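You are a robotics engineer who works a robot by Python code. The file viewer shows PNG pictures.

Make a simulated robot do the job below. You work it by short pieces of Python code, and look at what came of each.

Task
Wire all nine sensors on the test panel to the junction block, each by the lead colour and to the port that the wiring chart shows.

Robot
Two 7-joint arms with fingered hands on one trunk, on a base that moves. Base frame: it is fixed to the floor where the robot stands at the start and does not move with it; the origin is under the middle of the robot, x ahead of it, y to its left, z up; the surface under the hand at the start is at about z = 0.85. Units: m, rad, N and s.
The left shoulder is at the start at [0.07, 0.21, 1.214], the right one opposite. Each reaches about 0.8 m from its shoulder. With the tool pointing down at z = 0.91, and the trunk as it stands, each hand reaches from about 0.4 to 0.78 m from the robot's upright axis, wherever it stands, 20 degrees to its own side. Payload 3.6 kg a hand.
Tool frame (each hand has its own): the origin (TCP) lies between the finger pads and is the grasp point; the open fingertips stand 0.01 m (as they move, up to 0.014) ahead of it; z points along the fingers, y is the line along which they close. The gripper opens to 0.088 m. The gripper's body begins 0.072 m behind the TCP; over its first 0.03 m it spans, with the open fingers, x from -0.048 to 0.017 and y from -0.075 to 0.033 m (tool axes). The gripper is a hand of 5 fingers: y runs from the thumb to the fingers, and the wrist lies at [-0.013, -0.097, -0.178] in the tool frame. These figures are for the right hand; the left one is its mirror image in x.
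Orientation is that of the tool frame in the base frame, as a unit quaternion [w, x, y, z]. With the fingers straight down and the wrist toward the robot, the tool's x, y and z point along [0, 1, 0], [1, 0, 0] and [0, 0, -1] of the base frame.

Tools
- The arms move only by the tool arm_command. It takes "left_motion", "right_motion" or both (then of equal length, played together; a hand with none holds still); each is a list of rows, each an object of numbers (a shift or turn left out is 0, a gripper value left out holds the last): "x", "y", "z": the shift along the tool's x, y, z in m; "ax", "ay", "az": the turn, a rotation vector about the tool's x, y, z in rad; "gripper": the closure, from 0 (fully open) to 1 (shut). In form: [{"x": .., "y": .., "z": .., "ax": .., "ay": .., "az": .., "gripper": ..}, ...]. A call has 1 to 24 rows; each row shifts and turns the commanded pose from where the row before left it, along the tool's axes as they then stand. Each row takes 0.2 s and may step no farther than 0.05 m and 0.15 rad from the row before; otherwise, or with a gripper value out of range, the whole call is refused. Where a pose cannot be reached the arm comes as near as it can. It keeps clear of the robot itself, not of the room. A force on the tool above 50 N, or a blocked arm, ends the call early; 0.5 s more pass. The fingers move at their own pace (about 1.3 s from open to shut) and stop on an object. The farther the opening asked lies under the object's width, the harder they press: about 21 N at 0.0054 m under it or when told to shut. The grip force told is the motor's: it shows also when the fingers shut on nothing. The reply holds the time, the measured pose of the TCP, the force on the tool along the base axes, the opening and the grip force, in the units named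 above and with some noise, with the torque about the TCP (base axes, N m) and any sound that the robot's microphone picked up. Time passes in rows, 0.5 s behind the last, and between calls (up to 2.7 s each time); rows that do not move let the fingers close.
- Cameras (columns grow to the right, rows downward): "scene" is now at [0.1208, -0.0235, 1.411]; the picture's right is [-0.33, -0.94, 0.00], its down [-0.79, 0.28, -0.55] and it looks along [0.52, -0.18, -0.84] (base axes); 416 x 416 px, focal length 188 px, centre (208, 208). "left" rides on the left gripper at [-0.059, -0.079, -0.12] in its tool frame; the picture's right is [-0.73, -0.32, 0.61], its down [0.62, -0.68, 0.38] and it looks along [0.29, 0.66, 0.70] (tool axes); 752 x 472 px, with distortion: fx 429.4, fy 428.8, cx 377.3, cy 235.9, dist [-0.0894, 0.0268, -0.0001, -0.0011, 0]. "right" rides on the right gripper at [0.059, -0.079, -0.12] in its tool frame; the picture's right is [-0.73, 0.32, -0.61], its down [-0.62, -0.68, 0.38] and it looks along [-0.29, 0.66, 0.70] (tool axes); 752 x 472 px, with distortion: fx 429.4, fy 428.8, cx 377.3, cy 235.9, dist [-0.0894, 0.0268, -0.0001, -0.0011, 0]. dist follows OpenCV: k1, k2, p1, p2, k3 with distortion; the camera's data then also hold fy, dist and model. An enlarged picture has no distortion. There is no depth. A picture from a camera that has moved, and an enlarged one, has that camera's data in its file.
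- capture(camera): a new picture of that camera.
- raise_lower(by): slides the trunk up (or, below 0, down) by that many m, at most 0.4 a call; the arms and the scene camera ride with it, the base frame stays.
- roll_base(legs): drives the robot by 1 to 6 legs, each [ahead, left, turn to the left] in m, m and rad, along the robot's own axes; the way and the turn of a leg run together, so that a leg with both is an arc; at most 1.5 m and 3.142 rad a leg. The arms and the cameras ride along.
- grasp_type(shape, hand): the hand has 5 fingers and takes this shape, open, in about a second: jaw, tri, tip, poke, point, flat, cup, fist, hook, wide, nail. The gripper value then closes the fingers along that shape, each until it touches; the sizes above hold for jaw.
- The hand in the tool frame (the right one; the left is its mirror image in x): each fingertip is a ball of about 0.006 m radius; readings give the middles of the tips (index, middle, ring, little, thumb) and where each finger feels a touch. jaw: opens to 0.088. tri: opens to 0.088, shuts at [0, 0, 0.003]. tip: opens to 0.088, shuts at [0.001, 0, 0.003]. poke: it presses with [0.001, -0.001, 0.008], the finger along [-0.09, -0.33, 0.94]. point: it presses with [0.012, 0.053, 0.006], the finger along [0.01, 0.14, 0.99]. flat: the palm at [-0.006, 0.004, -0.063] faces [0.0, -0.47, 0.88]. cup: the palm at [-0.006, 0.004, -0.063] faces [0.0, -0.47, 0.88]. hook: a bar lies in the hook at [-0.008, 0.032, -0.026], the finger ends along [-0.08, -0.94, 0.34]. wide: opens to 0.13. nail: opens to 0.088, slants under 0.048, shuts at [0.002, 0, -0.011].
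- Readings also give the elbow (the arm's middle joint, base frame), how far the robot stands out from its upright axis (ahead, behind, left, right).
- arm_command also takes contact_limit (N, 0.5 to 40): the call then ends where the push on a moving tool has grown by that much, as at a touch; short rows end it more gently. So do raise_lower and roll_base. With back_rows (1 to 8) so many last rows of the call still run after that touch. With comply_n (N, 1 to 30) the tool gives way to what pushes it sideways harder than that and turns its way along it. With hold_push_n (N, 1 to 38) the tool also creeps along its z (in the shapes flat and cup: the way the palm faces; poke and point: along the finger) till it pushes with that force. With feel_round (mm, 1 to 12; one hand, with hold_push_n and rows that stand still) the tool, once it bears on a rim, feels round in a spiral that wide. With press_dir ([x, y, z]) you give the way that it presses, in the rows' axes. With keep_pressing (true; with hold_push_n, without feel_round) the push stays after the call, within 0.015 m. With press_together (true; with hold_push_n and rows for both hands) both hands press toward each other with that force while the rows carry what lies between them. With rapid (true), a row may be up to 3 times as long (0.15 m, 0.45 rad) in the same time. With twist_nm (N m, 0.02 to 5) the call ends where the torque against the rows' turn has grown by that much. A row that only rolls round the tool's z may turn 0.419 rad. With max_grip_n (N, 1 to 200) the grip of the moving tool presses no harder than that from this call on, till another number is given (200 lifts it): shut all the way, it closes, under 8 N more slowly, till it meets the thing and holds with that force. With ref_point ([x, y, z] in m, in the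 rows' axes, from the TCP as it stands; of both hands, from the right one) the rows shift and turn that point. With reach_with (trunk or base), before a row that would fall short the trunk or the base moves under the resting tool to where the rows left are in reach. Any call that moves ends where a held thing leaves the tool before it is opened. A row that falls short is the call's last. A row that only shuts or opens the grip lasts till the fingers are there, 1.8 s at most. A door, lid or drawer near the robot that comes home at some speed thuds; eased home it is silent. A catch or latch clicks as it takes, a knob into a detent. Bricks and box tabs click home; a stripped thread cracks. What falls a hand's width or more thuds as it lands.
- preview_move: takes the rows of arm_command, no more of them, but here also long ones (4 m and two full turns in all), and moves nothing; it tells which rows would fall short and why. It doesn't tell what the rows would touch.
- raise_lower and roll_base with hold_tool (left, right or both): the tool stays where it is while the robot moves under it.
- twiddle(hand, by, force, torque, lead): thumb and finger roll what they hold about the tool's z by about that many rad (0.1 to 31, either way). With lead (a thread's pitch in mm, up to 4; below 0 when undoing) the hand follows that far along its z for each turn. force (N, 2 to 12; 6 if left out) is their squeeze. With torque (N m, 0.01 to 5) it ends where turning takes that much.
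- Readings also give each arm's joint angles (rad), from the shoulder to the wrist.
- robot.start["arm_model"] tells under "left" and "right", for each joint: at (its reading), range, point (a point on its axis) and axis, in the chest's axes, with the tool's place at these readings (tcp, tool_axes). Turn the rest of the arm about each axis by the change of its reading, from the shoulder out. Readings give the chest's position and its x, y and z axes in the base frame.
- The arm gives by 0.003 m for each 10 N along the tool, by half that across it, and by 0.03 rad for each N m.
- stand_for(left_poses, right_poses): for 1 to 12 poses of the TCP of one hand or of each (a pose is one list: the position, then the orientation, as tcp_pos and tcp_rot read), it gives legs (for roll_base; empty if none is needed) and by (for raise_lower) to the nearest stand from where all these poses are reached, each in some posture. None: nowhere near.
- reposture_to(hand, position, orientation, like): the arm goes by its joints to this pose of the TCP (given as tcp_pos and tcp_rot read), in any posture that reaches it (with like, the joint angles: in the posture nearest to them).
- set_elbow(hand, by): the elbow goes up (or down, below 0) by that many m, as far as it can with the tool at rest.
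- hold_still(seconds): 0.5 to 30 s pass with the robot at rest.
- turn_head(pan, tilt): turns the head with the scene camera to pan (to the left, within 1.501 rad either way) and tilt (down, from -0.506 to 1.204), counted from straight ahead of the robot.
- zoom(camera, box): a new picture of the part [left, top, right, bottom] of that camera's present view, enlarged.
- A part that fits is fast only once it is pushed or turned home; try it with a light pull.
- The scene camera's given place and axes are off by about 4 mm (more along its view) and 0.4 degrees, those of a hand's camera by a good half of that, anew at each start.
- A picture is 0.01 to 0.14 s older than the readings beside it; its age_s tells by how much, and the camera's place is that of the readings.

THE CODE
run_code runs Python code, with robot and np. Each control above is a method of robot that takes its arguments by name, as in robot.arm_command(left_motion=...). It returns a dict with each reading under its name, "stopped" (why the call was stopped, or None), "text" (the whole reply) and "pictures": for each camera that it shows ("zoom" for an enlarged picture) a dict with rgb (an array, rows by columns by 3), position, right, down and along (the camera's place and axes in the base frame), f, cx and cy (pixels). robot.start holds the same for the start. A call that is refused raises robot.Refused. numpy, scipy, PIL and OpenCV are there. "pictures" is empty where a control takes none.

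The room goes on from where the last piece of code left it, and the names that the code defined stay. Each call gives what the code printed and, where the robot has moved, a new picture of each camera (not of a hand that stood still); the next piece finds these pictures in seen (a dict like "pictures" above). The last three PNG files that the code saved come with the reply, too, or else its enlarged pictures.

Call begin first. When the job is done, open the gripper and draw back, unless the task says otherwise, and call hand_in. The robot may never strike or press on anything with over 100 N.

Request:
begin()

```text
The code runs in /workdir/runs/start0.
time_s: 0.0
left_tcp_pos: [0.5282, 0.2373, 1.293]
left_tcp_rot: [0.0, 0.707, 0.707, 0.0]
left_force: [-0.3, -0.3, -1.4]
left_wrist_torque: [-0.04, 0.02, 0.0]
left_width: 0.0877
left_gripper_force: 0.1
left_shape: jaw
left_fingertips: [[-0.0042, 0.0503, 0.0019], [0.0097, 0.0506, 0.0029], [0.0227, 0.0503, -0.0004], [0.0356, 0.0478, -0.016], [-0.0003, -0.0502, 0.0013]]
left_joint angles: [-0.358, 2.429, 0.71, 1.681, 1.983, -1.1, 0.682]
left_elbow: [0.1795, 0.3964, 1.4377]
right_tcp_pos: [0.5309, -0.205, 1.2201]
right_tcp_rot: [-0.001, 0.707, 0.707, -0.001]
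right_force: [-0.9, 0.6, 0.1]
right_wrist_torque: [0.01, -0.01, 0.01]
right_width: 0.0876
right_gripper_force: 0.1
right_shape: jaw
right_fingertips: [[0.005, 0.049, 0.0026], [-0.0089, 0.0503, 0.0034], [-0.0228, 0.0504, -0.0001], [-0.0356, 0.048, -0.016], [0.0001, -0.05, 0.0009]]
right_joint angles: [2.135, 0.915, -1.684, 1.859, 1.47, -1.412, 0.955]
right_elbow: [0.2512, -0.4362, 1.3234]
trunk travel left (down, up): [-0.75, 0.19]
robot x, y, heading: [0.0004, 0.001, 0.006]
stands out: [0.594, 0.267, 0.475, 0.504]
chest position: [0.0034, 0.0004, 1.214]
chest axes: [[1.0, 0.0, -0.0025], [0.0, 1.0, 0.0001], [0.0025, -0.0001, 1.0]]
head pan, tilt: [-0.335, 0.988]
at 0 s; pictures: scene, right, left
```

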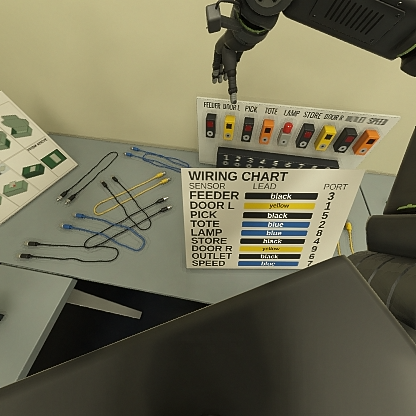

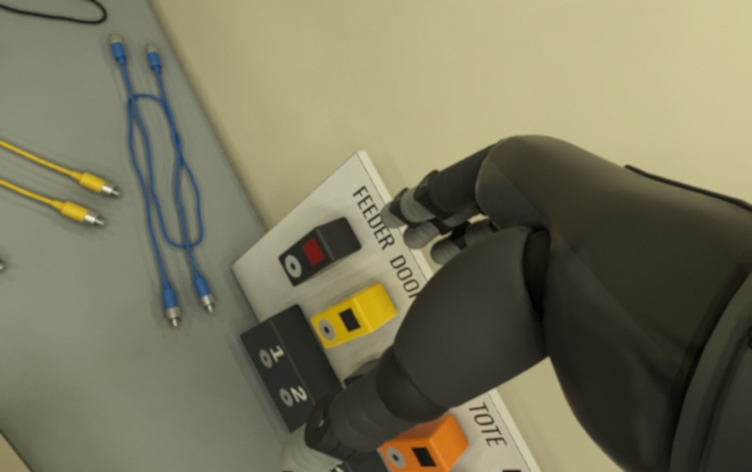

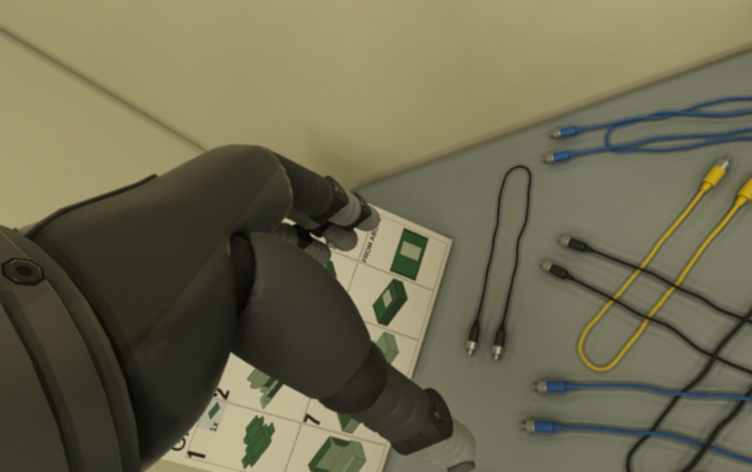

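```python
import numpy as np, cv2, json, os
from PIL import Image
print(robot.start.keys())
print(robot.start["arm_model"])
for k,v in robot.start["pictures"].items():
    print(k,{a:b for a,b in v.items() if a!='rgb'})
def save(name,img): Image.fromarray(img).save(name)
z=robot.zoom(camera="scene",box=[170,150,370,280]); print(z['text']); save('a.png',z['pictures']['zoom']['rgb'])
z=robot.zoom(camera="scene",box=[190,80,410,190]); save('b.png',z['pictures']['zoom']['rgb'])
z=robot.zoom(camera="scene",box=[10,130,200,280]); save('c.png',z['pictures']['zoom']['rgb'])
print({a:b for a,b in z['pictures']['zoom'].items() if a!='rgb'}, z['pictures']['zoom']['rgb'].shape)
```

```text
dict_keys(['stopped', 'text', 'time_s', 'left_tcp_pos', 'left_tcp_rot', 'left_force', 'left_wrist_torque', 'left_width', 'left_gripper_force', 'left_shape', 'left_fingertips', 'left_joint angles', 'left_elbow', 'right_tcp_pos', 'right_tcp_rot', 'right_force', 'right_wrist_torque', 'right_width', 'right_gripper_force', 'right_shape', 'right_fingertips', 'right_joint angles', 'right_elbow', 'trunk travel left (down, up)', 'robot x, y, heading', 'stands out', 'chest position', 'chest axes', 'head pan, tilt', 'pictures', 'arm_model'])
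{'left': {'at': [-0.35814, 2.42897, 0.71, 1.68075, 1.98322, -1.09956, 0.68295], 'range': [[-1.15192, 2.96706], [-0.40143, 2.56563], [-2.56563, 2.56563], [0.03491, 2.51327], [-2.86234, 2.86234], [-1.41372, 1.41372], [-3.00197, 3.00197]], 'point': [[0.0669, 0.1424, 0.0003], [0.0669, 0.2104, 0.0003], [0.0912, 0.2705, 0.0656], [0.1727, 0.3966, 0.2218], [0.26, 0.3616, 0.2481], [0.4234, 0.2503, 0.2593], [0.4567, 0.2503, 0.2155]], 'axis': [[0.0, -1.0, 0.0001], [0.9374, 0.0, -0.3482], [-0.2634, -0.6539, -0.7092], [0.4383, 0.5738, -0.6918], [-0.8252, 0.5619, -0.0568], [-0.502, -0.7759, -0.3821], [-0.6052, -0.0004, 0.796]], 'slides': [False, False, False, False, False, False, False], 'tcp': [0.5211, 0.2378, 0.0819], 'tool_axes': [[-0.0005, 1.0, 0.0001], [1.0, 0.0005, 0.0043], [0.0043, 0.0001, -1.0]]}, 'right': {'at': [2.13419, 0.91508, -1.68494, 1.85895, 1.46939, -1.41249, 0.95522], 'range': [[-1.15192, 2.96706], [-0.40143, 2.56563], [-2.56563, 2.56563], [0.03491, 2.51327], [-2.86234, 2.86234], [-1.41372, 1.41372], [-3.00197, 3.00197]], 'point': [[0.0669, -0.1423, 0.0003], [0.0669, -0.2102, 0.0003], [0.1143, -0.2832, 0.0304], [0.2459, -0.4357, 0.1101], [0.3175, -0.3777, 0.1424], [0.4263, -0.2181, 0.186], [0.4596, -0.2181, 0.1422]], 'axis': [[0.0, -1.0, 0.0001], [0.5362, 0.0, -0.8441], [0.5146, -0.7926, 0.327], [-0.4566, 0.0695, 0.887], [0.5496, 0.806, 0.2198], [0.6498, -0.5778, 0.4939], [0.6051, 0.0, -0.7961]], 'slides': [False, False, False, False, False, False, False], 'tcp': [0.524, -0.2055, 0.0086], 'tool_axes': [[0.0004, 1.0, 0.0003], [1.0, -0.0004, 0.0042], [0.0042, 0.0003, -1.0]]}}
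scene {'position': array([ 0.1208, -0.0235,  1.411 ]), 'right': array([-3.294e-01, -9.442e-01,  8.000e-04]), 'down': array([-0.7898,  0.2751, -0.5482]), 'along': array([ 0.5174, -0.1812, -0.8363]), 'f': 188.0, 'cx': 208.0, 'cy': 208.0, 'age_s': 0.049}
right {'position': array([ 0.4503, -0.1476,  1.3389]), 'right': array([ 0.3227, -0.7266,  0.6066]), 'down': array([-0.6814, -0.6232, -0.3839]), 'along': array([ 0.6569, -0.2894, -0.6961]), 'f': 429.4, 'cx': 377.3, 'cy': 235.9, 'fy': 428.8, 'dist': array([-0.0894,  0.0268, -0.0001, -0.0011,  0.    ]), 'model': 'radial', 'age_s': 0.033}
left {'position': array([0.4492, 0.1782, 1.4135]), 'right': array([-0.3226, -0.7259, -0.6075]), 'down': array([-0.6823,  0.6232, -0.3823]), 'along': array([ 0.6561,  0.2912, -0.6962]), 'f': 429.4, 'cx': 377.3, 'cy': 235.9, 'fy': 428.8, 'dist': array([-0.0894,  0.0268, -0.0001, -0.0011,  0.    ]), 'model': 'radial', 'age_s': 0.029}
2.08 times; it has an f, cx and cy of its own
{'position': array([ 0.1208, -0.0235,  1.411 ]), 'right': array([-3.294e-01, -9.442e-01,  8.000e-04]), 'down': array([-0.7898,  0.2751, -0.5482]), 'along': array([ 0.5174, -0.1812, -0.8363]), 'f': 411.6, 'cx': 433.5, 'cy': 214.6, 'age_s': 0.049} (416, 416, 3)
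at 0 s; pictures: a.png, b.png, c.png
```

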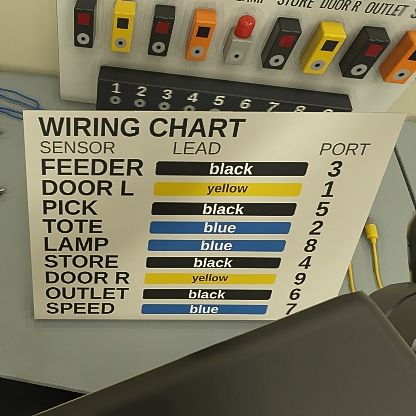

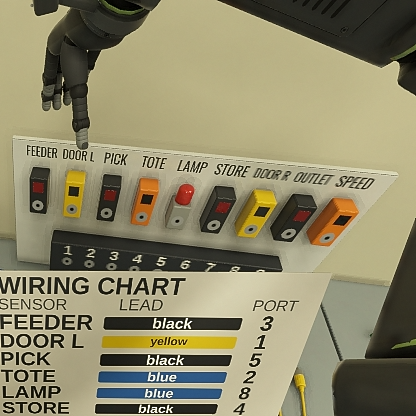

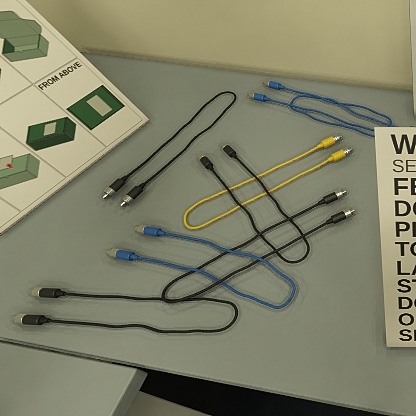

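```python
z=robot.zoom(camera="right",box=[60,150,260,350]); print(z['text']); save('a.png',z['pictures']['zoom']['rgb'])
z=robot.zoom(camera="right",box=[220,200,420,420]); save('b.png',z['pictures']['zoom']['rgb'])
z=robot.zoom(camera="left",box=[440,220,660,450]); save('c.png',z['pictures']['zoom']['rgb'])
print({a:b for a,b in z['pictures']['zoom'].items() if a!='rgb'}, z['pictures']['zoom']['rgb'].shape)
```

```text
2.25 times; it has an f, cx and cy of its own
{'position': array([0.4492, 0.1782, 1.4135]), 'right': array([-0.3226, -0.7259, -0.6075]), 'down': array([-0.6823,  0.6232, -0.3823]), 'along': array([ 0.6561,  0.2912, -0.6962]), 'f': 832.2, 'cx': 24.9, 'cy': 31.9, 'age_s': 0.029} (472, 752, 3)
at 0 s; pictures: a.png, b.png, c.png
```

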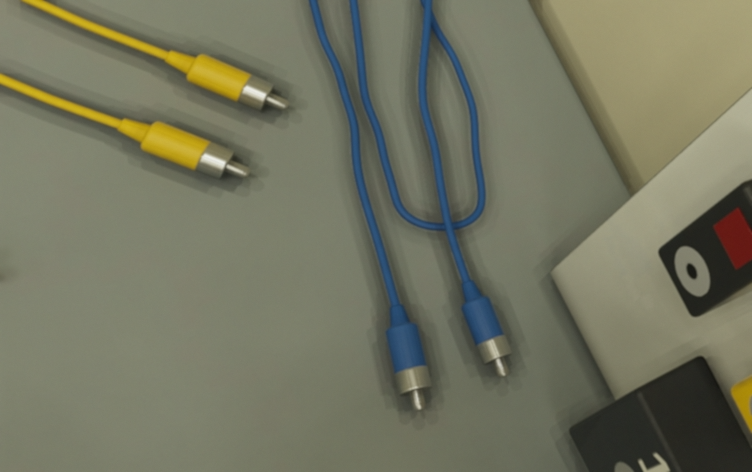

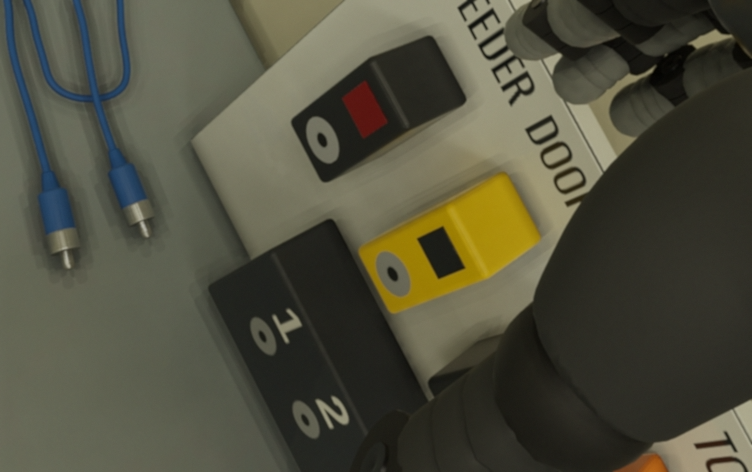

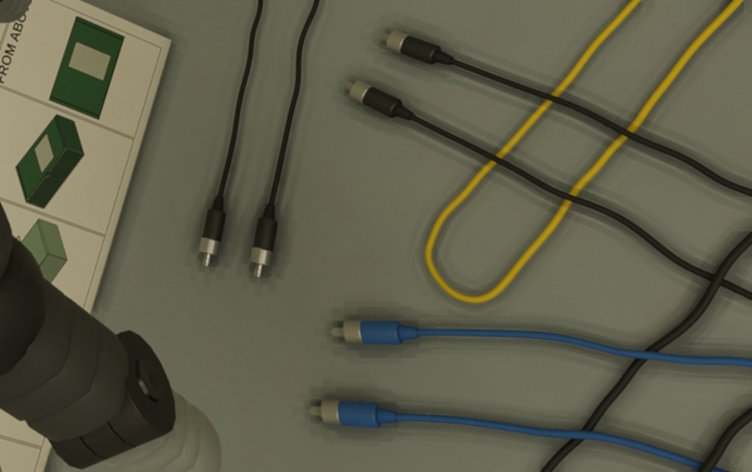

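```python
from scipy.spatial.transform import Rotation as Rot
np.set_printoptions(precision=4,suppress=True,linewidth=160)
def ray(p,u,v):
    if 'dist' in p and p.get('dist') is not None:
        K=np.array([[p['f'],0,p['cx']],[0,p.get('fy',p['f']),p['cy']],[0,0,1]])
        x,y=cv2.undistortPoints(np.array([[[u,v]]],float),K,np.array(p['dist'],float))[0,0]
    else:
        x=(u-p['cx'])/p['f']; y=(v-p['cy'])/p['f']
    d=np.array(p['right'])*x+np.array(p['down'])*y+np.array(p['along'])
    return np.array(p['position'],float),d/np.linalg.norm(d)
def proj(p,X):
    X=np.atleast_2d(np.array(X,float))-np.array(p['position'])
    c=np.stack([X@p['right'],X@p['down'],X@p['along']],1)
    x=c[:,0]/c[:,2];y=c[:,1]/c[:,2]
    if 'dist' in p and p.get('dist') is not None:
        k1,k2,p1,p2,k3=p['dist'];r2=x*x+y*y;s=1+k1*r2+k2*r2*r2+k3*r2**3
        x,y=x*s+2*p1*x*y+p2*(r2+2*x*x),y*s+p1*(r2+2*y*y)+2*p2*x*y
    return np.stack([p['f']*x+p['cx'],p.get('fy',p['f'])*y+p['cy']],1).squeeze()
def onz(p,u,v,z):
    o,d=ray(p,u,v); return o+d*(z-o[2])/d[2]
def tri(obs):
    A=np.zeros((3,3));b=np.zeros(3);rs=[]
    for p,u,v in obs:
        o,d=ray(p,u,v);M=np.eye(3)-np.outer(d,d);A+=M;b+=M@o;rs.append((o,M))
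    X=np.linalg.solve(A,b)
    return X,[round(float(np.linalg.norm(M@(X-o))),4) for o,M in rs]
def up(img,k=2): return cv2.resize(img,None,fx=k,fy=k,interpolation=cv2.INTER_CUBIC)
S0=robot.start['pictures']
print('feeder socket',tri([(S0['scene'],210.5,133.5),(S0['right'],294,266)]))
print('doorL socket',tri([(S0['scene'],229.3,137),(S0['right'],327,329)]))
print('port1',tri([(S0['scene'],226,163),(S0['right'],266,358)]))
print('port2',tri([(S0['scene'],238,165),(S0['right'],287,397)]))
print('yellow pin',tri([(S0['scene'],168.5,180.5),(S0['right'],104,224)]))
print('blk pin',tri([(S0['scene'],57.5,199),(S0['left'],470,357)]))
print('panel corner',tri([(S0['scene'],196.5,97),(S0['right'],362,151)]))
print('panel corner low',tri([(S0['scene'],199,162),(S0['right'],232,267)]))
r=robot.turn_head(pan=-0.9,tilt=0.8); p=robot.capture(camera='scene')['pictures']['scene']; save('a.png',up(p['rgb'])); HA=p
r=robot.turn_head(pan=0.5,tilt=0.8); p=robot.capture(camera='scene')['pictures']['scene']; save('b.png',up(p['rgb'])); HB=p
r=robot.turn_head(pan=-0.2,tilt=0.7); p=robot.capture(camera='scene')['pictures']['scene']; save('c.png',up(p['rgb'])); HC=p
```

```text
feeder socket (array([ 0.6714, -0.2253,  0.9984]), [0.0, 0.0])
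doorL socket (array([ 0.6443, -0.2875,  0.9879]), [0.0003, 0.0003])
port1 (array([ 0.6292, -0.2789,  0.8797]), [0.0011, 0.0011])
port2 (array([ 0.607 , -0.323 ,  0.8755]), [0.002, 0.002])
yellow pin (array([ 0.6794, -0.0442,  0.8074]), [0.0026, 0.0026])
blk pin (array([0.6822, 0.3624, 0.8549]), [0.0008, 0.0008])
panel corner (array([ 0.7557, -0.2032,  1.0873]), [0.0011, 0.0011])
panel corner low (array([ 0.7237, -0.1939,  0.8275]), [0.0016, 0.0016])
at 5 s; pictures: scene, a.png, b.png, c.png
```

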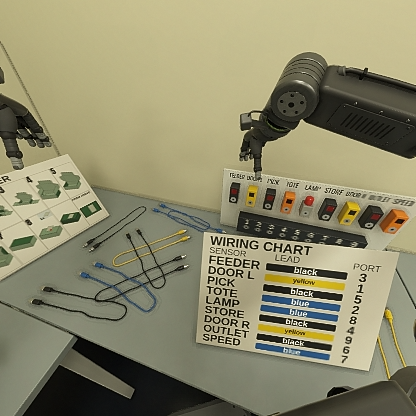

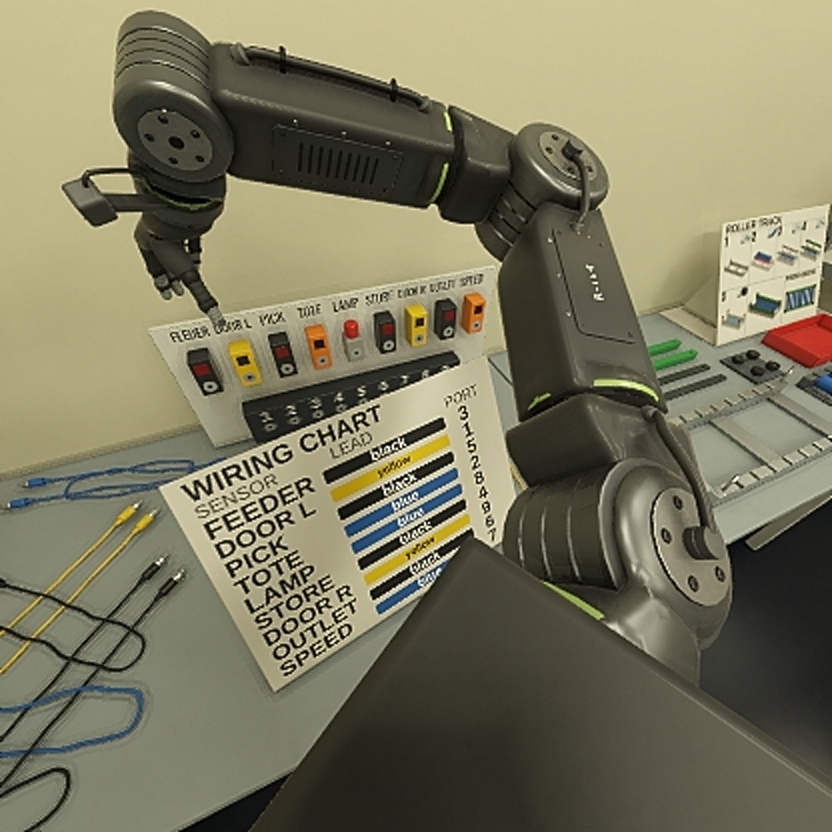

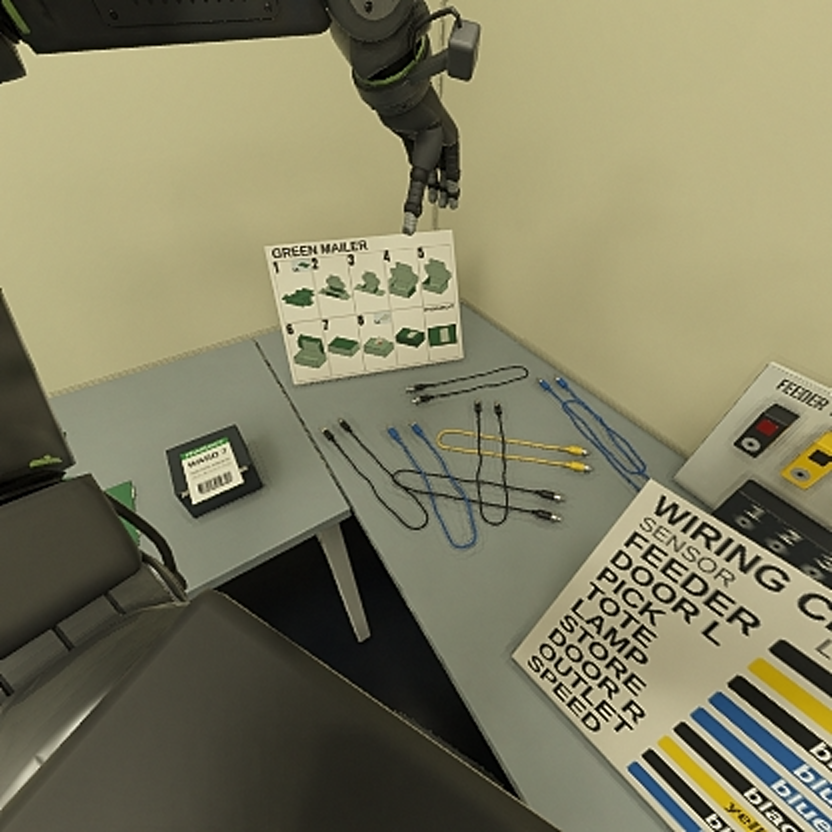

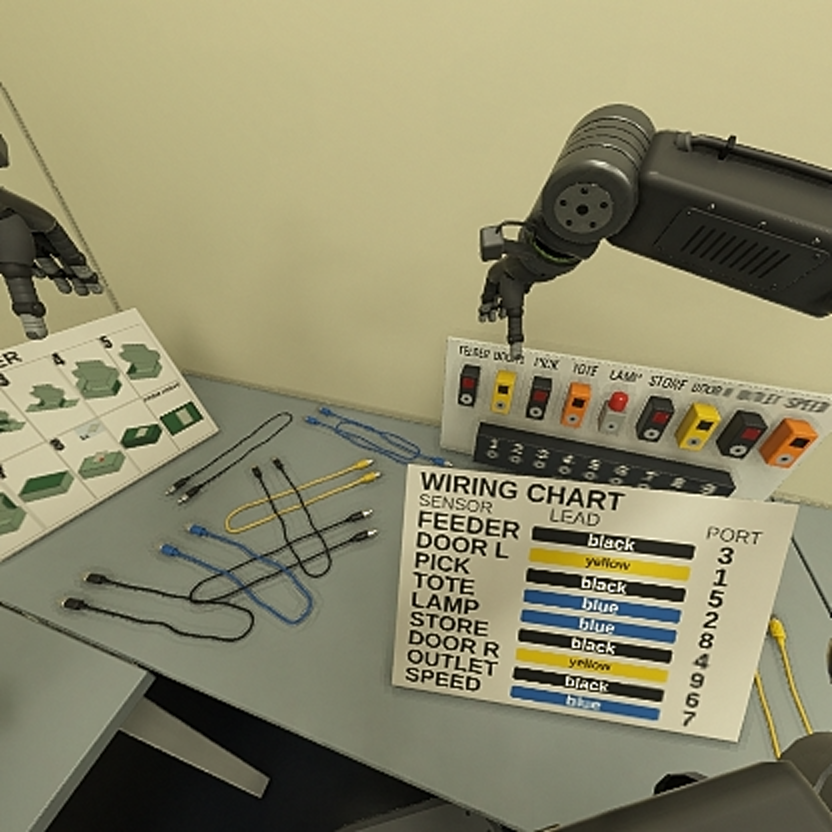

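```python
def ortho(p,z,xr=(0.0,1.1),yr=(-1.0,0.7),res=0.0015):
    xs=np.arange(xr[1],xr[0],-res); ys=np.arange(yr[1],yr[0],-res)
    X,Y=np.meshgrid(xs,ys,indexing='ij')
    P=np.stack([X.ravel(),Y.ravel(),np.full(X.size,z)],1)
    uv=proj(p,P).astype(np.float32)
    c=(P-p['position']); dep=c@p['along']; 
    bad=(dep<=0.02)|(np.hypot(c@p['right'],c@p['down'])/np.maximum(dep,1e-6)>1.6)
    uv[bad]=-10
    return cv2.remap(p['rgb'],uv[:,0].reshape(X.shape),uv[:,1].reshape(X.shape),cv2.INTER_CUBIC)
# height by photo consistency
for z in np.arange(0.81,0.875,0.005):
    a=ortho(S0['left'],z,(0.6,0.85),(0.1,0.4),0.001).astype(float); b=ortho(S0['scene'],z,(0.6,0.85),(0.1,0.4),0.001).astype(float)
    m=(a.sum(2)>0)
    def hp(i): 
        g=i.mean(2); return cv2.GaussianBlur(g,(0,0),2)-cv2.GaussianBlur(g,(0,0),8)
    m=cv2.erode(m.astype(np.uint8),np.ones((25,25)))>0
    print(round(z,3),np.corrcoef(hp(a)[m],hp(b)[m])[0,1])
save('a.png',ortho(HC,0.84)); save('b.png',ortho(HB,0.84)); save('c.png',ortho(HA,0.84))
```

```text
0.81 -0.10089471472924363
0.815 -0.11216045979881652
0.82 -0.1686439120036437
0.825 -0.25124985414267154
0.83 -0.2687832464529952
0.835 -0.07137896724295195
0.84 0.30641779230337035
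0.845 0.50527897431774
0.85 0.28344865233178324
0.855 -0.063304175551109
0.86 -0.166724036952438
0.865 -0.04438887803646118
0.87 0.09835681043291017
at 5 s; pictures: a.png, b.png, c.png
```

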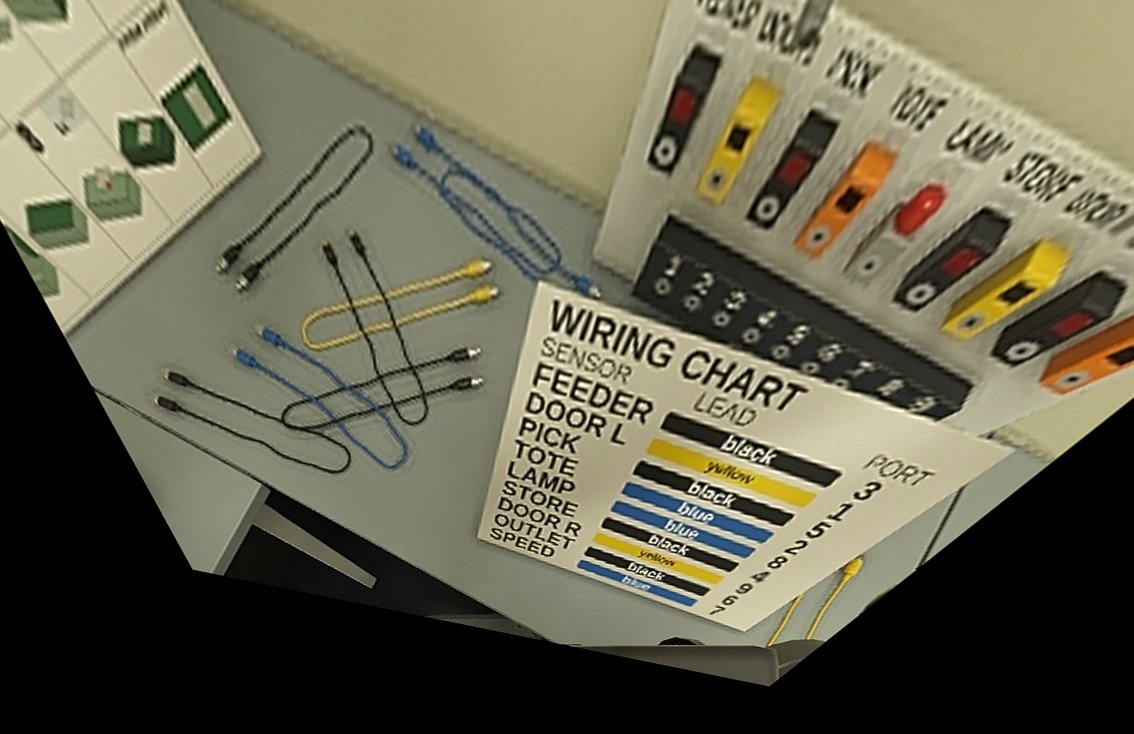

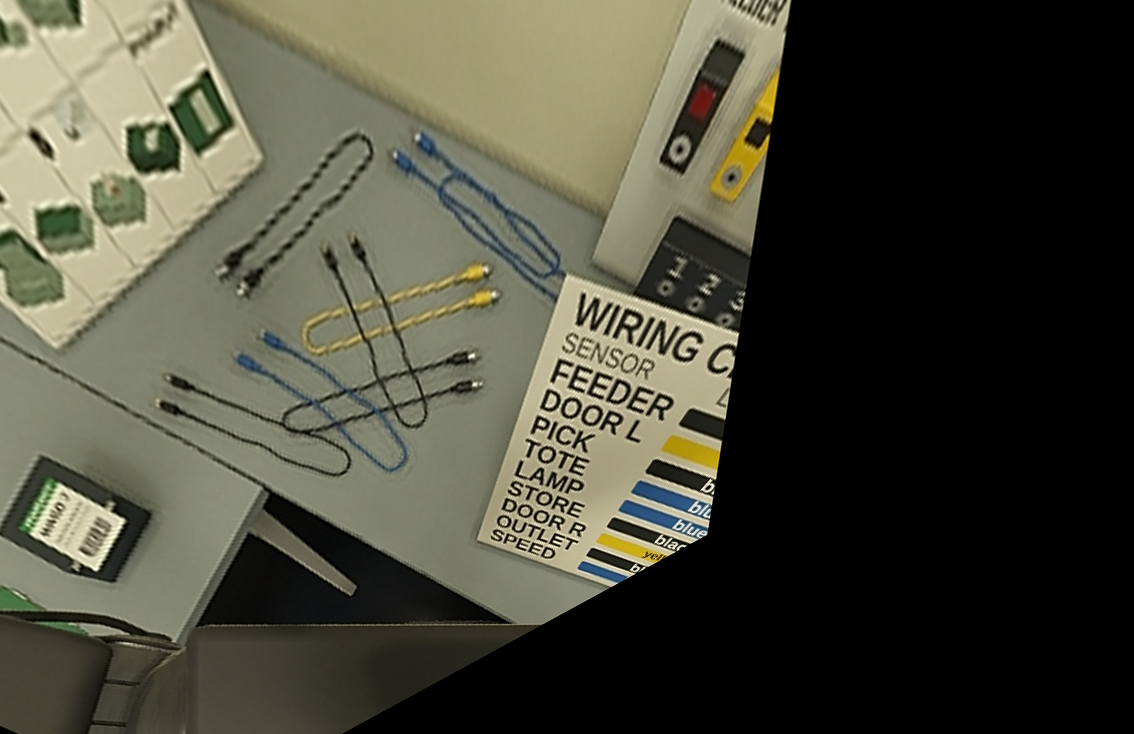

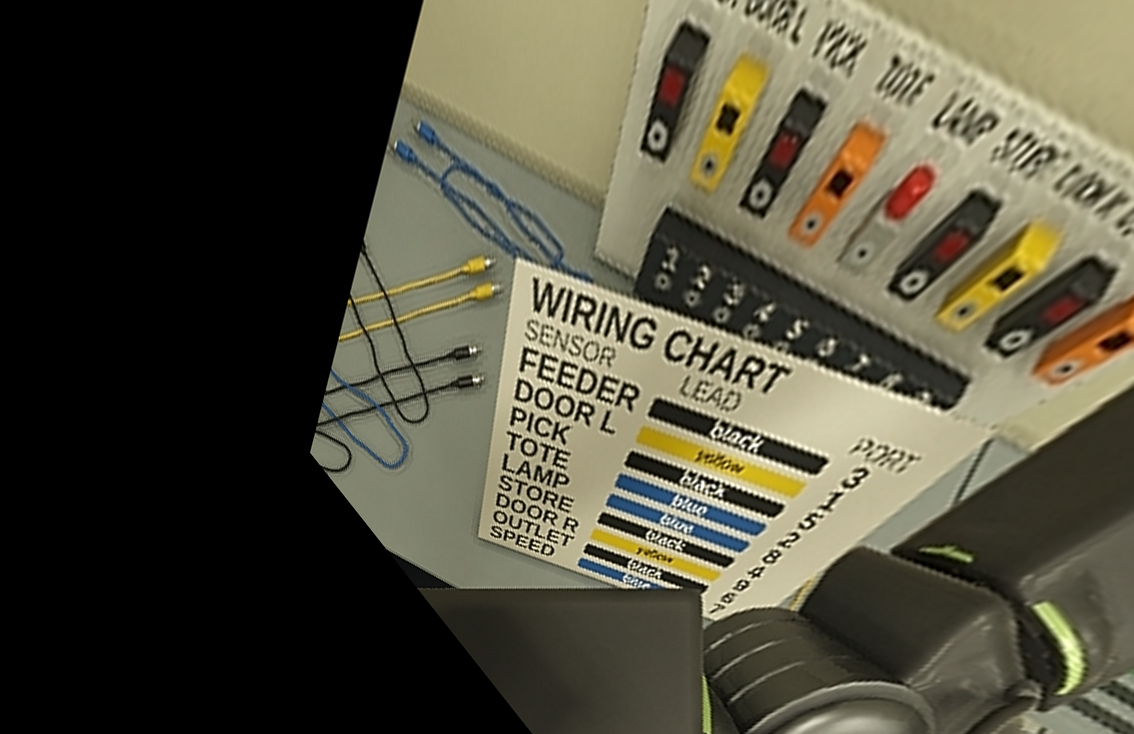

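```python
import time
PSI=np.radians(-29.1)
RB=Rot.from_euler('z',PSI).as_matrix()   # bench axes in base frame
def tob(X): return np.asarray(X,float)@RB
def tow(X): return np.asarray(X,float)@RB.T
def q2R(q): return Rot.from_quat([q[1],q[2],q[3],q[0]]).as_matrix()
def R2q(R):
    q=Rot.from_matrix(R).as_quat(); return [float(q[3]),float(q[0]),float(q[1]),float(q[2])]
ST=dict(robot.start)
def upd(r):
    for k,v in r.items():
        if k not in('pictures',): ST[k]=v
    if r.get('stopped'): print('STOPPED:',r['stopped'])
    return r
def pose(h):  # bench frame
    return tob(ST[h+'_tcp_pos']), RB.T@q2R(ST[h+'_tcp_rot'])
def bp(p):
    q=dict(p)
    for k in('position','right','down','along'): q[k]=tob(p[k])
    return q
def cap(c): return bp(robot.capture(camera=c)['pictures'][c])
def zoom(c,box): return bp(robot.zoom(camera=c,box=[float(b) for b in box])['pictures']['zoom'])
def rows_between(p0,R0,p1,R1,step=0.04,astep=0.12,n=None):
    rv=Rot.from_matrix(R0.T@R1).as_rotvec()
    if n is None: n=max(1,int(np.ceil(np.linalg.norm(p1-p0)/step)),int(np.ceil(np.linalg.norm(rv)/astep)))
    rows=[];R=R0.copy();dR=Rot.from_rotvec(rv/n).as_matrix()
    for i in range(n):
        d=R.T@(p1-p0)/n
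        rows.append(dict(x=float(d[0]),y=float(d[1]),z=float(d[2]),ax=float(rv[0]/n),ay=float(rv[1]/n),az=float(rv[2]/n)))
        R=R@dR
    return rows
def goto(h,p=None,R=None,step=0.04,astep=0.12,grip=None,quiet=False,**kw):
    p0,R0=pose(h)
    p1=p0 if p is None else np.array(p,float); R1=R0 if R is None else R
    rows=rows_between(p0,R0,p1,R1,step,astep)
    if grip is not None:
        for r in rows: r['gripper']=float(grip)
    for i in range(0,len(rows),24):
        r=upd(robot.arm_command(**{h+'_motion':rows[i:i+24]},**kw))
        if r['stopped']: break
    p2,R2=pose(h)
    e=np.linalg.norm(p2-p1); ea=np.linalg.norm(Rot.from_matrix(R2.T@R1).as_rotvec())
    if not quiet or e>0.004 or ea>0.03: print(h,'at',p2,'err %.4f %.3f'%(e,ea),'F',tob(ST[h+'_force']),'elbow',tob(ST[h+'_elbow']))
    return r
def Rax(a,deg): return Rot.from_euler(a,deg,degrees=True).as_matrix()
RDOWN=np.array([[0,1,0],[1,0,0],[0,0,-1]],float).T
upd(robot.hold_still(seconds=0.5))
print(pose('right'))
r=upd(robot.raise_lower(by=0.12)); print(r['text'])
print(pose('right'))
P1=cap('right'); P1s=cap('scene'); P1l=cap('left')
```

```text
(array([0.5637, 0.0795, 1.2205]), array([[-0.4863,  0.8738, -0.0025],
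       [ 0.8738,  0.4863, -0.0014],
       [ 0.    , -0.0028, -1.    ]]))
time_s: 7.1
left_tcp_pos: [0.5274, 0.2385, 1.4123]
left_tcp_rot: [-0.001, 0.707, 0.707, 0.0]
left_force: [-0.9, 0.4, 0.6]
left_wrist_torque: [0.0, 0.01, 0.01]
left_width: 0.0877
left_gripper_force: 0.0
left_shape: jaw
left_fingertips: [[-0.0042, 0.0503, 0.0019], [0.0097, 0.0506, 0.0029], [0.0227, 0.0503, -0.0004], [0.0356, 0.0478, -0.016], [-0.0003, -0.0502, 0.0013]]
left_joint angles: [-0.361, 2.429, 0.714, 1.679, 1.981, -1.103, 0.682]
left_elbow: [0.178, 0.3949, 1.5554]
right_tcp_pos: [0.5317, -0.2063, 1.3383]
right_tcp_rot: [-0.001, 0.707, 0.707, -0.001]
right_force: [0.6, 0.2, -0.5]
right_wrist_torque: [0.0, 0.02, -0.02]
right_width: 0.0876
right_gripper_force: 0.1
right_shape: jaw
right_fingertips: [[0.005, 0.049, 0.0026], [-0.0089, 0.0503, 0.0034], [-0.0228, 0.0504, -0.0001], [-0.0356, 0.048, -0.016], [0.0001, -0.05, 0.0009]]
right_joint angles: [2.129, 0.915, -1.679, 1.857, 1.468, -1.415, 0.953]
right_elbow: [0.249, -0.4363, 1.4422]
trunk travel left (down, up): [-0.87, 0.07]
robot x, y, heading: [0.0004, 0.001, 0.006]
stands out: [0.594, 0.267, 0.475, 0.504]
chest position: [0.0022, -0.0001, 1.3328]
chest axes: [[1.0, 0.0, -0.0022], [0.0, 1.0, 0.0001], [0.0022, -0.0001, 1.0]]
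head pan, tilt: [-0.201, 0.698]
(array([0.5649, 0.0783, 1.3383]), array([[-0.4863,  0.8738, -0.0025],
       [ 0.8738,  0.4863, -0.0014],
       [ 0.    , -0.0028, -1.    ]]))
at 7 s; pictures: scene, right, left
```

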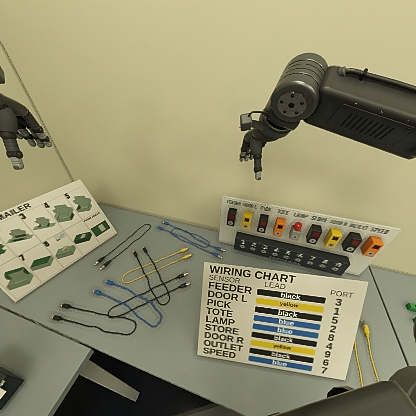

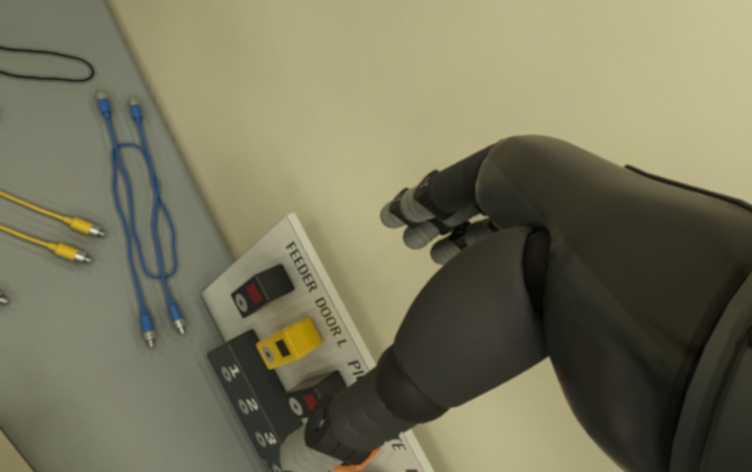

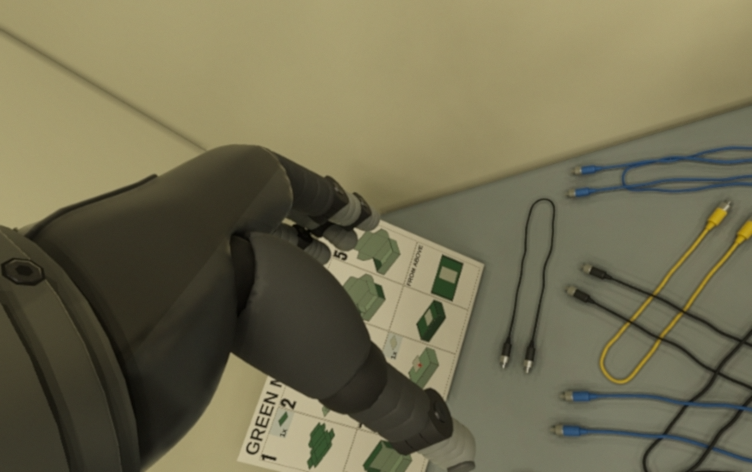

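```python
AM=robot.start['arm_model']
def _rot(ax,a):
    x,y,z=ax;c=np.cos(a);s=np.sin(a);C=1-c
    return np.array([[c+x*x*C,x*y*C-z*s,x*z*C+y*s],[y*x*C+z*s,c+y*y*C,y*z*C-x*s],[z*x*C-y*s,z*y*C+x*s,c+z*z*C]])
KM={h:dict(at=np.array(AM[h]['at']),rng=np.array(AM[h]['range']),pt=np.array(AM[h]['point']),ax=np.array([np.array(a)/np.linalg.norm(a) for a in AM[h]['axis']]),tcp=np.array(AM[h]['tcp']),R=Rot.from_matrix(np.array(AM[h]['tool_axes']).T).as_matrix()) for h in('left','right')}
def fk(h,q):
    m=KM[h];R=np.eye(3);t=np.zeros(3);pts=[];axs=[]
    for i in range(7):
        p=R@m['pt'][i]+t;a=R@m['ax'][i];pts.append(p);axs.append(a)
        Ri=_rot(a,q[i]-m['at'][i]);R=Ri@R;t=Ri@(t-p)+p
    return R@m['tcp']+t,R@m['R'],np.array(pts),np.array(axs)
def chest():
    return tob(ST['chest position']),RB.T@np.array(ST['chest axes']).T
for h in('left','right'):
    c,Rc=chest();p,R,pts,_=fk(h,ST[h+'_joint angles']);print(c+Rc@p,pose(h)[0],c+Rc@pts[3],tob(ST[h+'_elbow']))
robot.turn_head(pan=-0.45,tilt=0.2)
ims=[];ims2=[]
for sh in('tip','tri','nail'):
    r=upd(robot.grasp_type(shape=sh,hand='right'))
    for g in(0.0,0.6,0.82):
        r=upd(robot.arm_command(right_motion=[{'gripper':g}]));print(sh,g,r['right_width'],r['right_fingertips'])
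    s=cap('scene');uv=proj(s,pose('right')[0]+[0,0,0.05])
    ims.append(zoom('scene',[uv[0]-45,uv[1]-45,uv[0]+45,uv[1]+45])['rgb']); ims2.append(cap('right')['rgb'])
save('a.png',np.hstack(ims));save('b.png',np.vstack(ims2))
```

```text
[0.342  0.4623 1.4137] [0.3448 0.4649 1.4123] [-0.039   0.4319  1.554 ] [-0.0365  0.4316  1.5554]
[0.5602 0.0763 1.3402] [0.5649 0.0783 1.3383] [ 0.4294 -0.2598  1.4415] [ 0.4298 -0.2601  1.4422]
tip 0.0 0.086 [[0.0005, 0.0485, 0.0018], [-0.008, -0.0024, -0.0403], [-0.0214, -0.0059, -0.0459], [-0.0313, -0.0074, -0.0512], [0.0001, -0.05, 0.0009]]
tip 0.6 0.0351 [[-0.0005, 0.023, 0.0026], [-0.0083, -0.0033, -0.0388], [-0.0204, -0.0065, -0.0469], [-0.0299, -0.0072, -0.0525], [0.0001, -0.0241, 0.0019]]
tip 0.82 0.0161 [[-0.0005, 0.0126, 0.0034], [-0.0077, -0.0026, -0.0396], [-0.0209, -0.0052, -0.0455], [-0.032, -0.0073, -0.0513], [0.0008, -0.0154, 0.0023]]
tri 0.0 0.0873 [[0.0068, 0.0487, 0.0029], [-0.0067, 0.0502, 0.0038], [-0.0209, -0.0052, -0.0455], [-0.032, -0.0073, -0.0513], [0.0, -0.0502, 0.0016]]
tri 0.6 0.035 [[0.0068, 0.0234, 0.0033], [-0.0074, 0.0231, 0.0027], [-0.0209, -0.0052, -0.0455], [-0.0298, -0.0066, -0.0517], [-0.0003, -0.0223, 0.0025]]
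tri 0.82 0.0158 [[0.0065, 0.0126, 0.0031], [-0.0066, 0.0128, 0.0027], [-0.0208, -0.0066, -0.0472], [-0.0313, -0.0072, -0.0512], [-0.0002, -0.0131, 0.0023]]
nail 0.0 0.0814 [[-0.0001, 0.0491, 0.0026], [-0.008, -0.0032, -0.0387], [-0.0208, -0.0055, -0.0456], [-0.0313, -0.0072, -0.0512], [0.0006, -0.0498, 0.0004]]
nail 0.6 0.0349 [[0.0008, 0.0234, -0.0102], [-0.008, -0.0034, -0.0401], [-0.0208, -0.0055, -0.0456], [-0.0315, -0.0072, -0.0513], [0.0012, -0.0242, -0.0107]]
nail 0.82 0.016 [[0.0017, 0.0138, -0.0105], [-0.0071, -0.0034, -0.0398], [-0.0208, -0.0054, -0.0471], [-0.0309, -0.0071, -0.0518], [0.0017, -0.0135, -0.0121]]
at 24 s; pictures: scene, right, a.png, b.png
```

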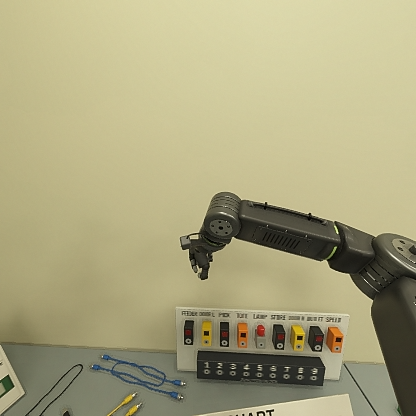

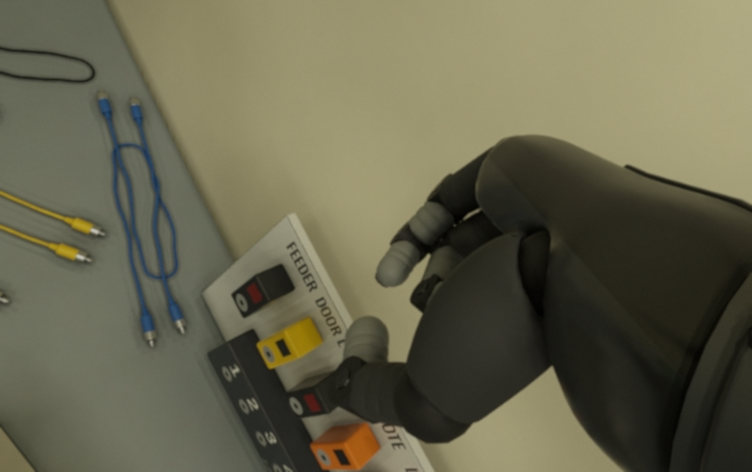

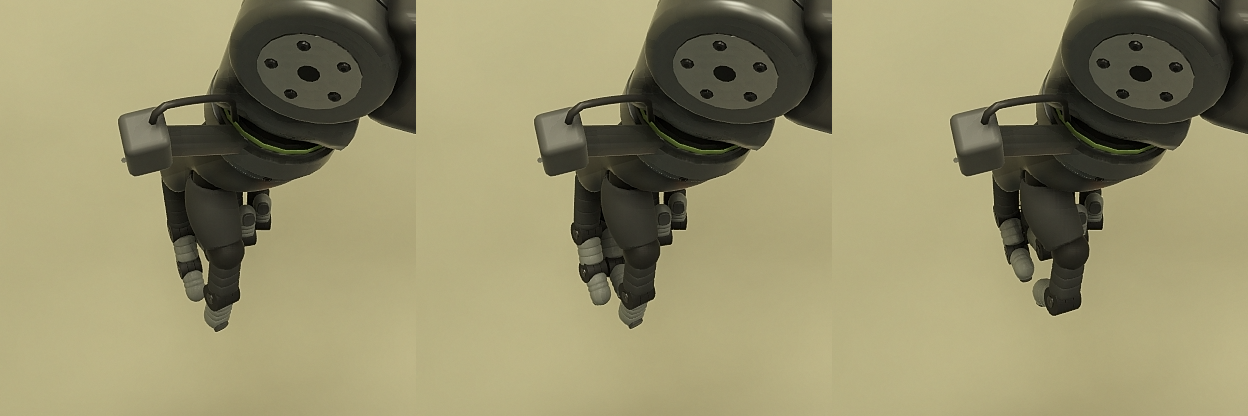

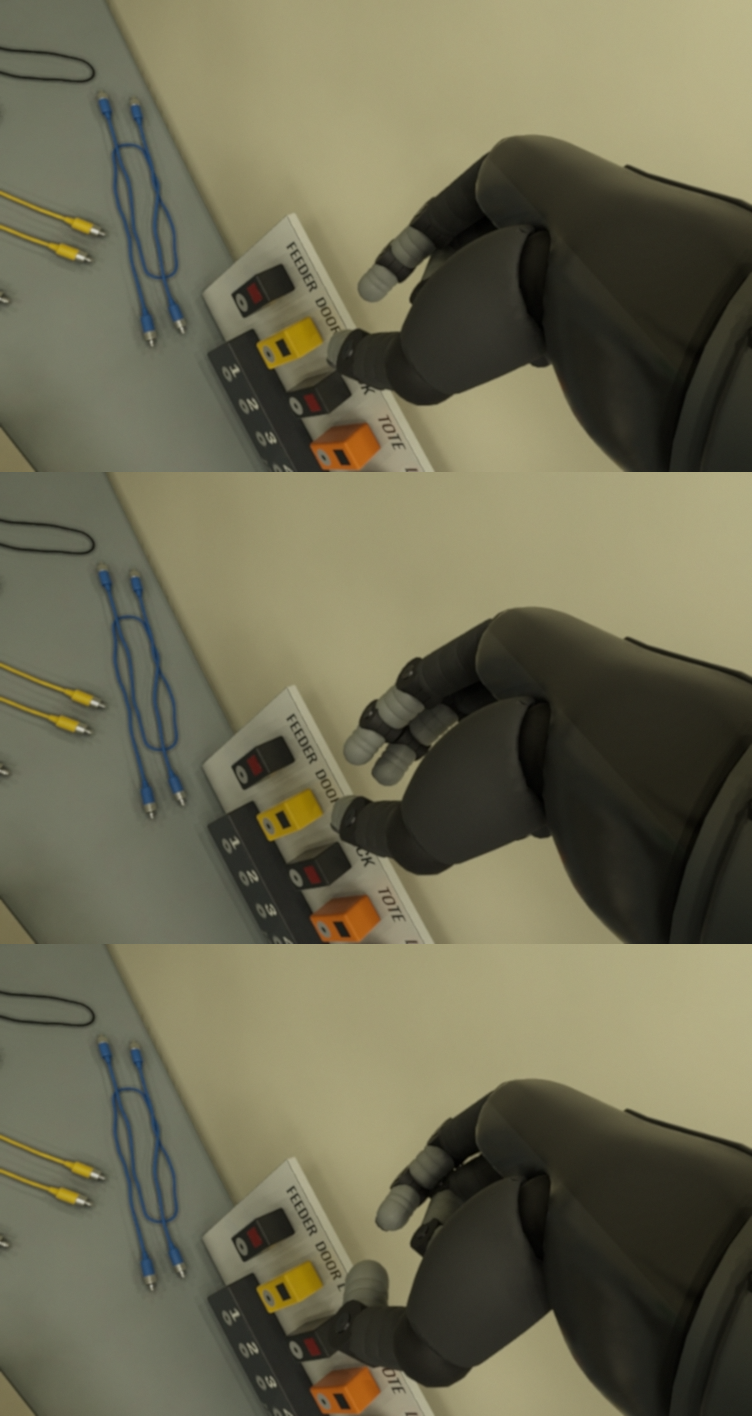

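```python
upd(robot.grasp_type(shape='tri',hand='right')); upd(robot.arm_command(right_motion=[{'gripper':0.8}]))
upd(robot.turn_head(pan=-0.7,tilt=0.7))
s=cap('scene'); 
def zoomat(c,X,half,s=None):
    s=s or cap(c); uv=proj(s,X); a=s['rgb'].shape[1]/s['rgb'].shape[0]
    H,W=s['rgb'].shape[:2]
    cx=min(max(uv[0],half*a),W-half*a); cy=min(max(uv[1],half),H-half)
    return zoom(c,[cx-half*a,cy-half,cx+half*a,cy+half])
Z1=[zoomat('scene',[0.69,v,0.95],35,s) for v in(0.05,-0.13,-0.31)]
save('a.png',up(np.hstack([z['rgb'] for z in Z1]),1.4))
S1=s
CAMR={'right':np.array([[-0.73,0.32,-0.61],[-0.62,-0.68,0.38],[-0.29,0.66,0.70]]).T,'left':np.array([[-0.73,-0.32,0.61],[0.62,-0.68,0.38],[0.29,0.66,0.70]]).T}
CAMP={'right':np.array([0.059,-0.079,-0.12]),'left':np.array([-0.059,-0.079,-0.12])}
def ik(h,p,R,q0,it=100,w=None):
    # p,R in chest frame
    m=KM[h];q=np.array(q0,float);lo=m['rng'][:,0]+0.03;hi=m['rng'][:,1]-0.03
    for _ in range(it):
        pc,Rc,pts,axs=fk(h,q)
        e=np.r_[p-pc,0.25*Rot.from_matrix(R@Rc.T).as_rotvec()]
        if np.linalg.norm(e)<2e-4: break
        J=np.vstack([np.cross(axs,pc-pts).T,0.25*axs.T])
        free=np.ones(7)
        for k in range(3):
            Jf=J*free; dq=Jf.T@np.linalg.solve(Jf@Jf.T+4e-4*np.eye(6),e)
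            blk=((q<=lo)&(dq<0))|((q>=hi)&(dq>0))
            if not blk.any(): break
            free[blk]=0
        n=np.abs(dq).max()
        if n>0.3: dq*=0.3/n
        q=np.clip(q+dq,lo,hi)
    return q,np.linalg.norm(e)
def prev(h,p,R):
    p0,R0=pose(h); r=robot.preview_move(**{h+'_motion':rows_between(p0,R0,np.array(p,float),R,n=12)}); return r['text']
p0,R0=pose('right')
Rn=Rax('y',25)@RDOWN   # tool y along u; fingers tilted back so that the camera looks more downward
print(Rn@CAMR['right'][:,2])
print(prev('right',[0.42,-0.2,1.3],Rn))
print(prev('right',[0.5,-0.2,1.3],RDOWN))
```

```text
[ 0.3023 -0.29   -0.9133]
right hand would fall short: row 6, 7, 8, 9, 10, 11, 12 (row 6: joint 1, 6 at its end (1 is at the shoulder); short by 0.005 m and 0.0 rad; another posture of the arm reaches the last pose; with reach_with the robot looks for a place from which the rows are in reach)
right fingertips at the last pose, as now bent (base frame): [[0.284, -0.377, 1.291], [0.276, -0.391, 1.291], [0.271, -0.404, 1.344], [0.268, -0.413, 1.35], [0.256, -0.371, 1.303]]
right hand would fall short: row 7, 8, 9, 10, 11, 12 (row 7: joint 1, 6 at its end (1 is at the shoulder); short by 0.012 m and 0.017 rad; another posture of the arm reaches the last pose; with reach_with the robot looks for a place from which the rows are in reach)
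right fingertips at the last pose, as now bent (base frame): [[0.357, -0.418, 1.296], [0.349, -0.432, 1.296], [0.324, -0.433, 1.345], [0.318, -0.441, 1.351], [0.326, -0.41, 1.296]]
at 28 s; pictures: scene, a.png
```

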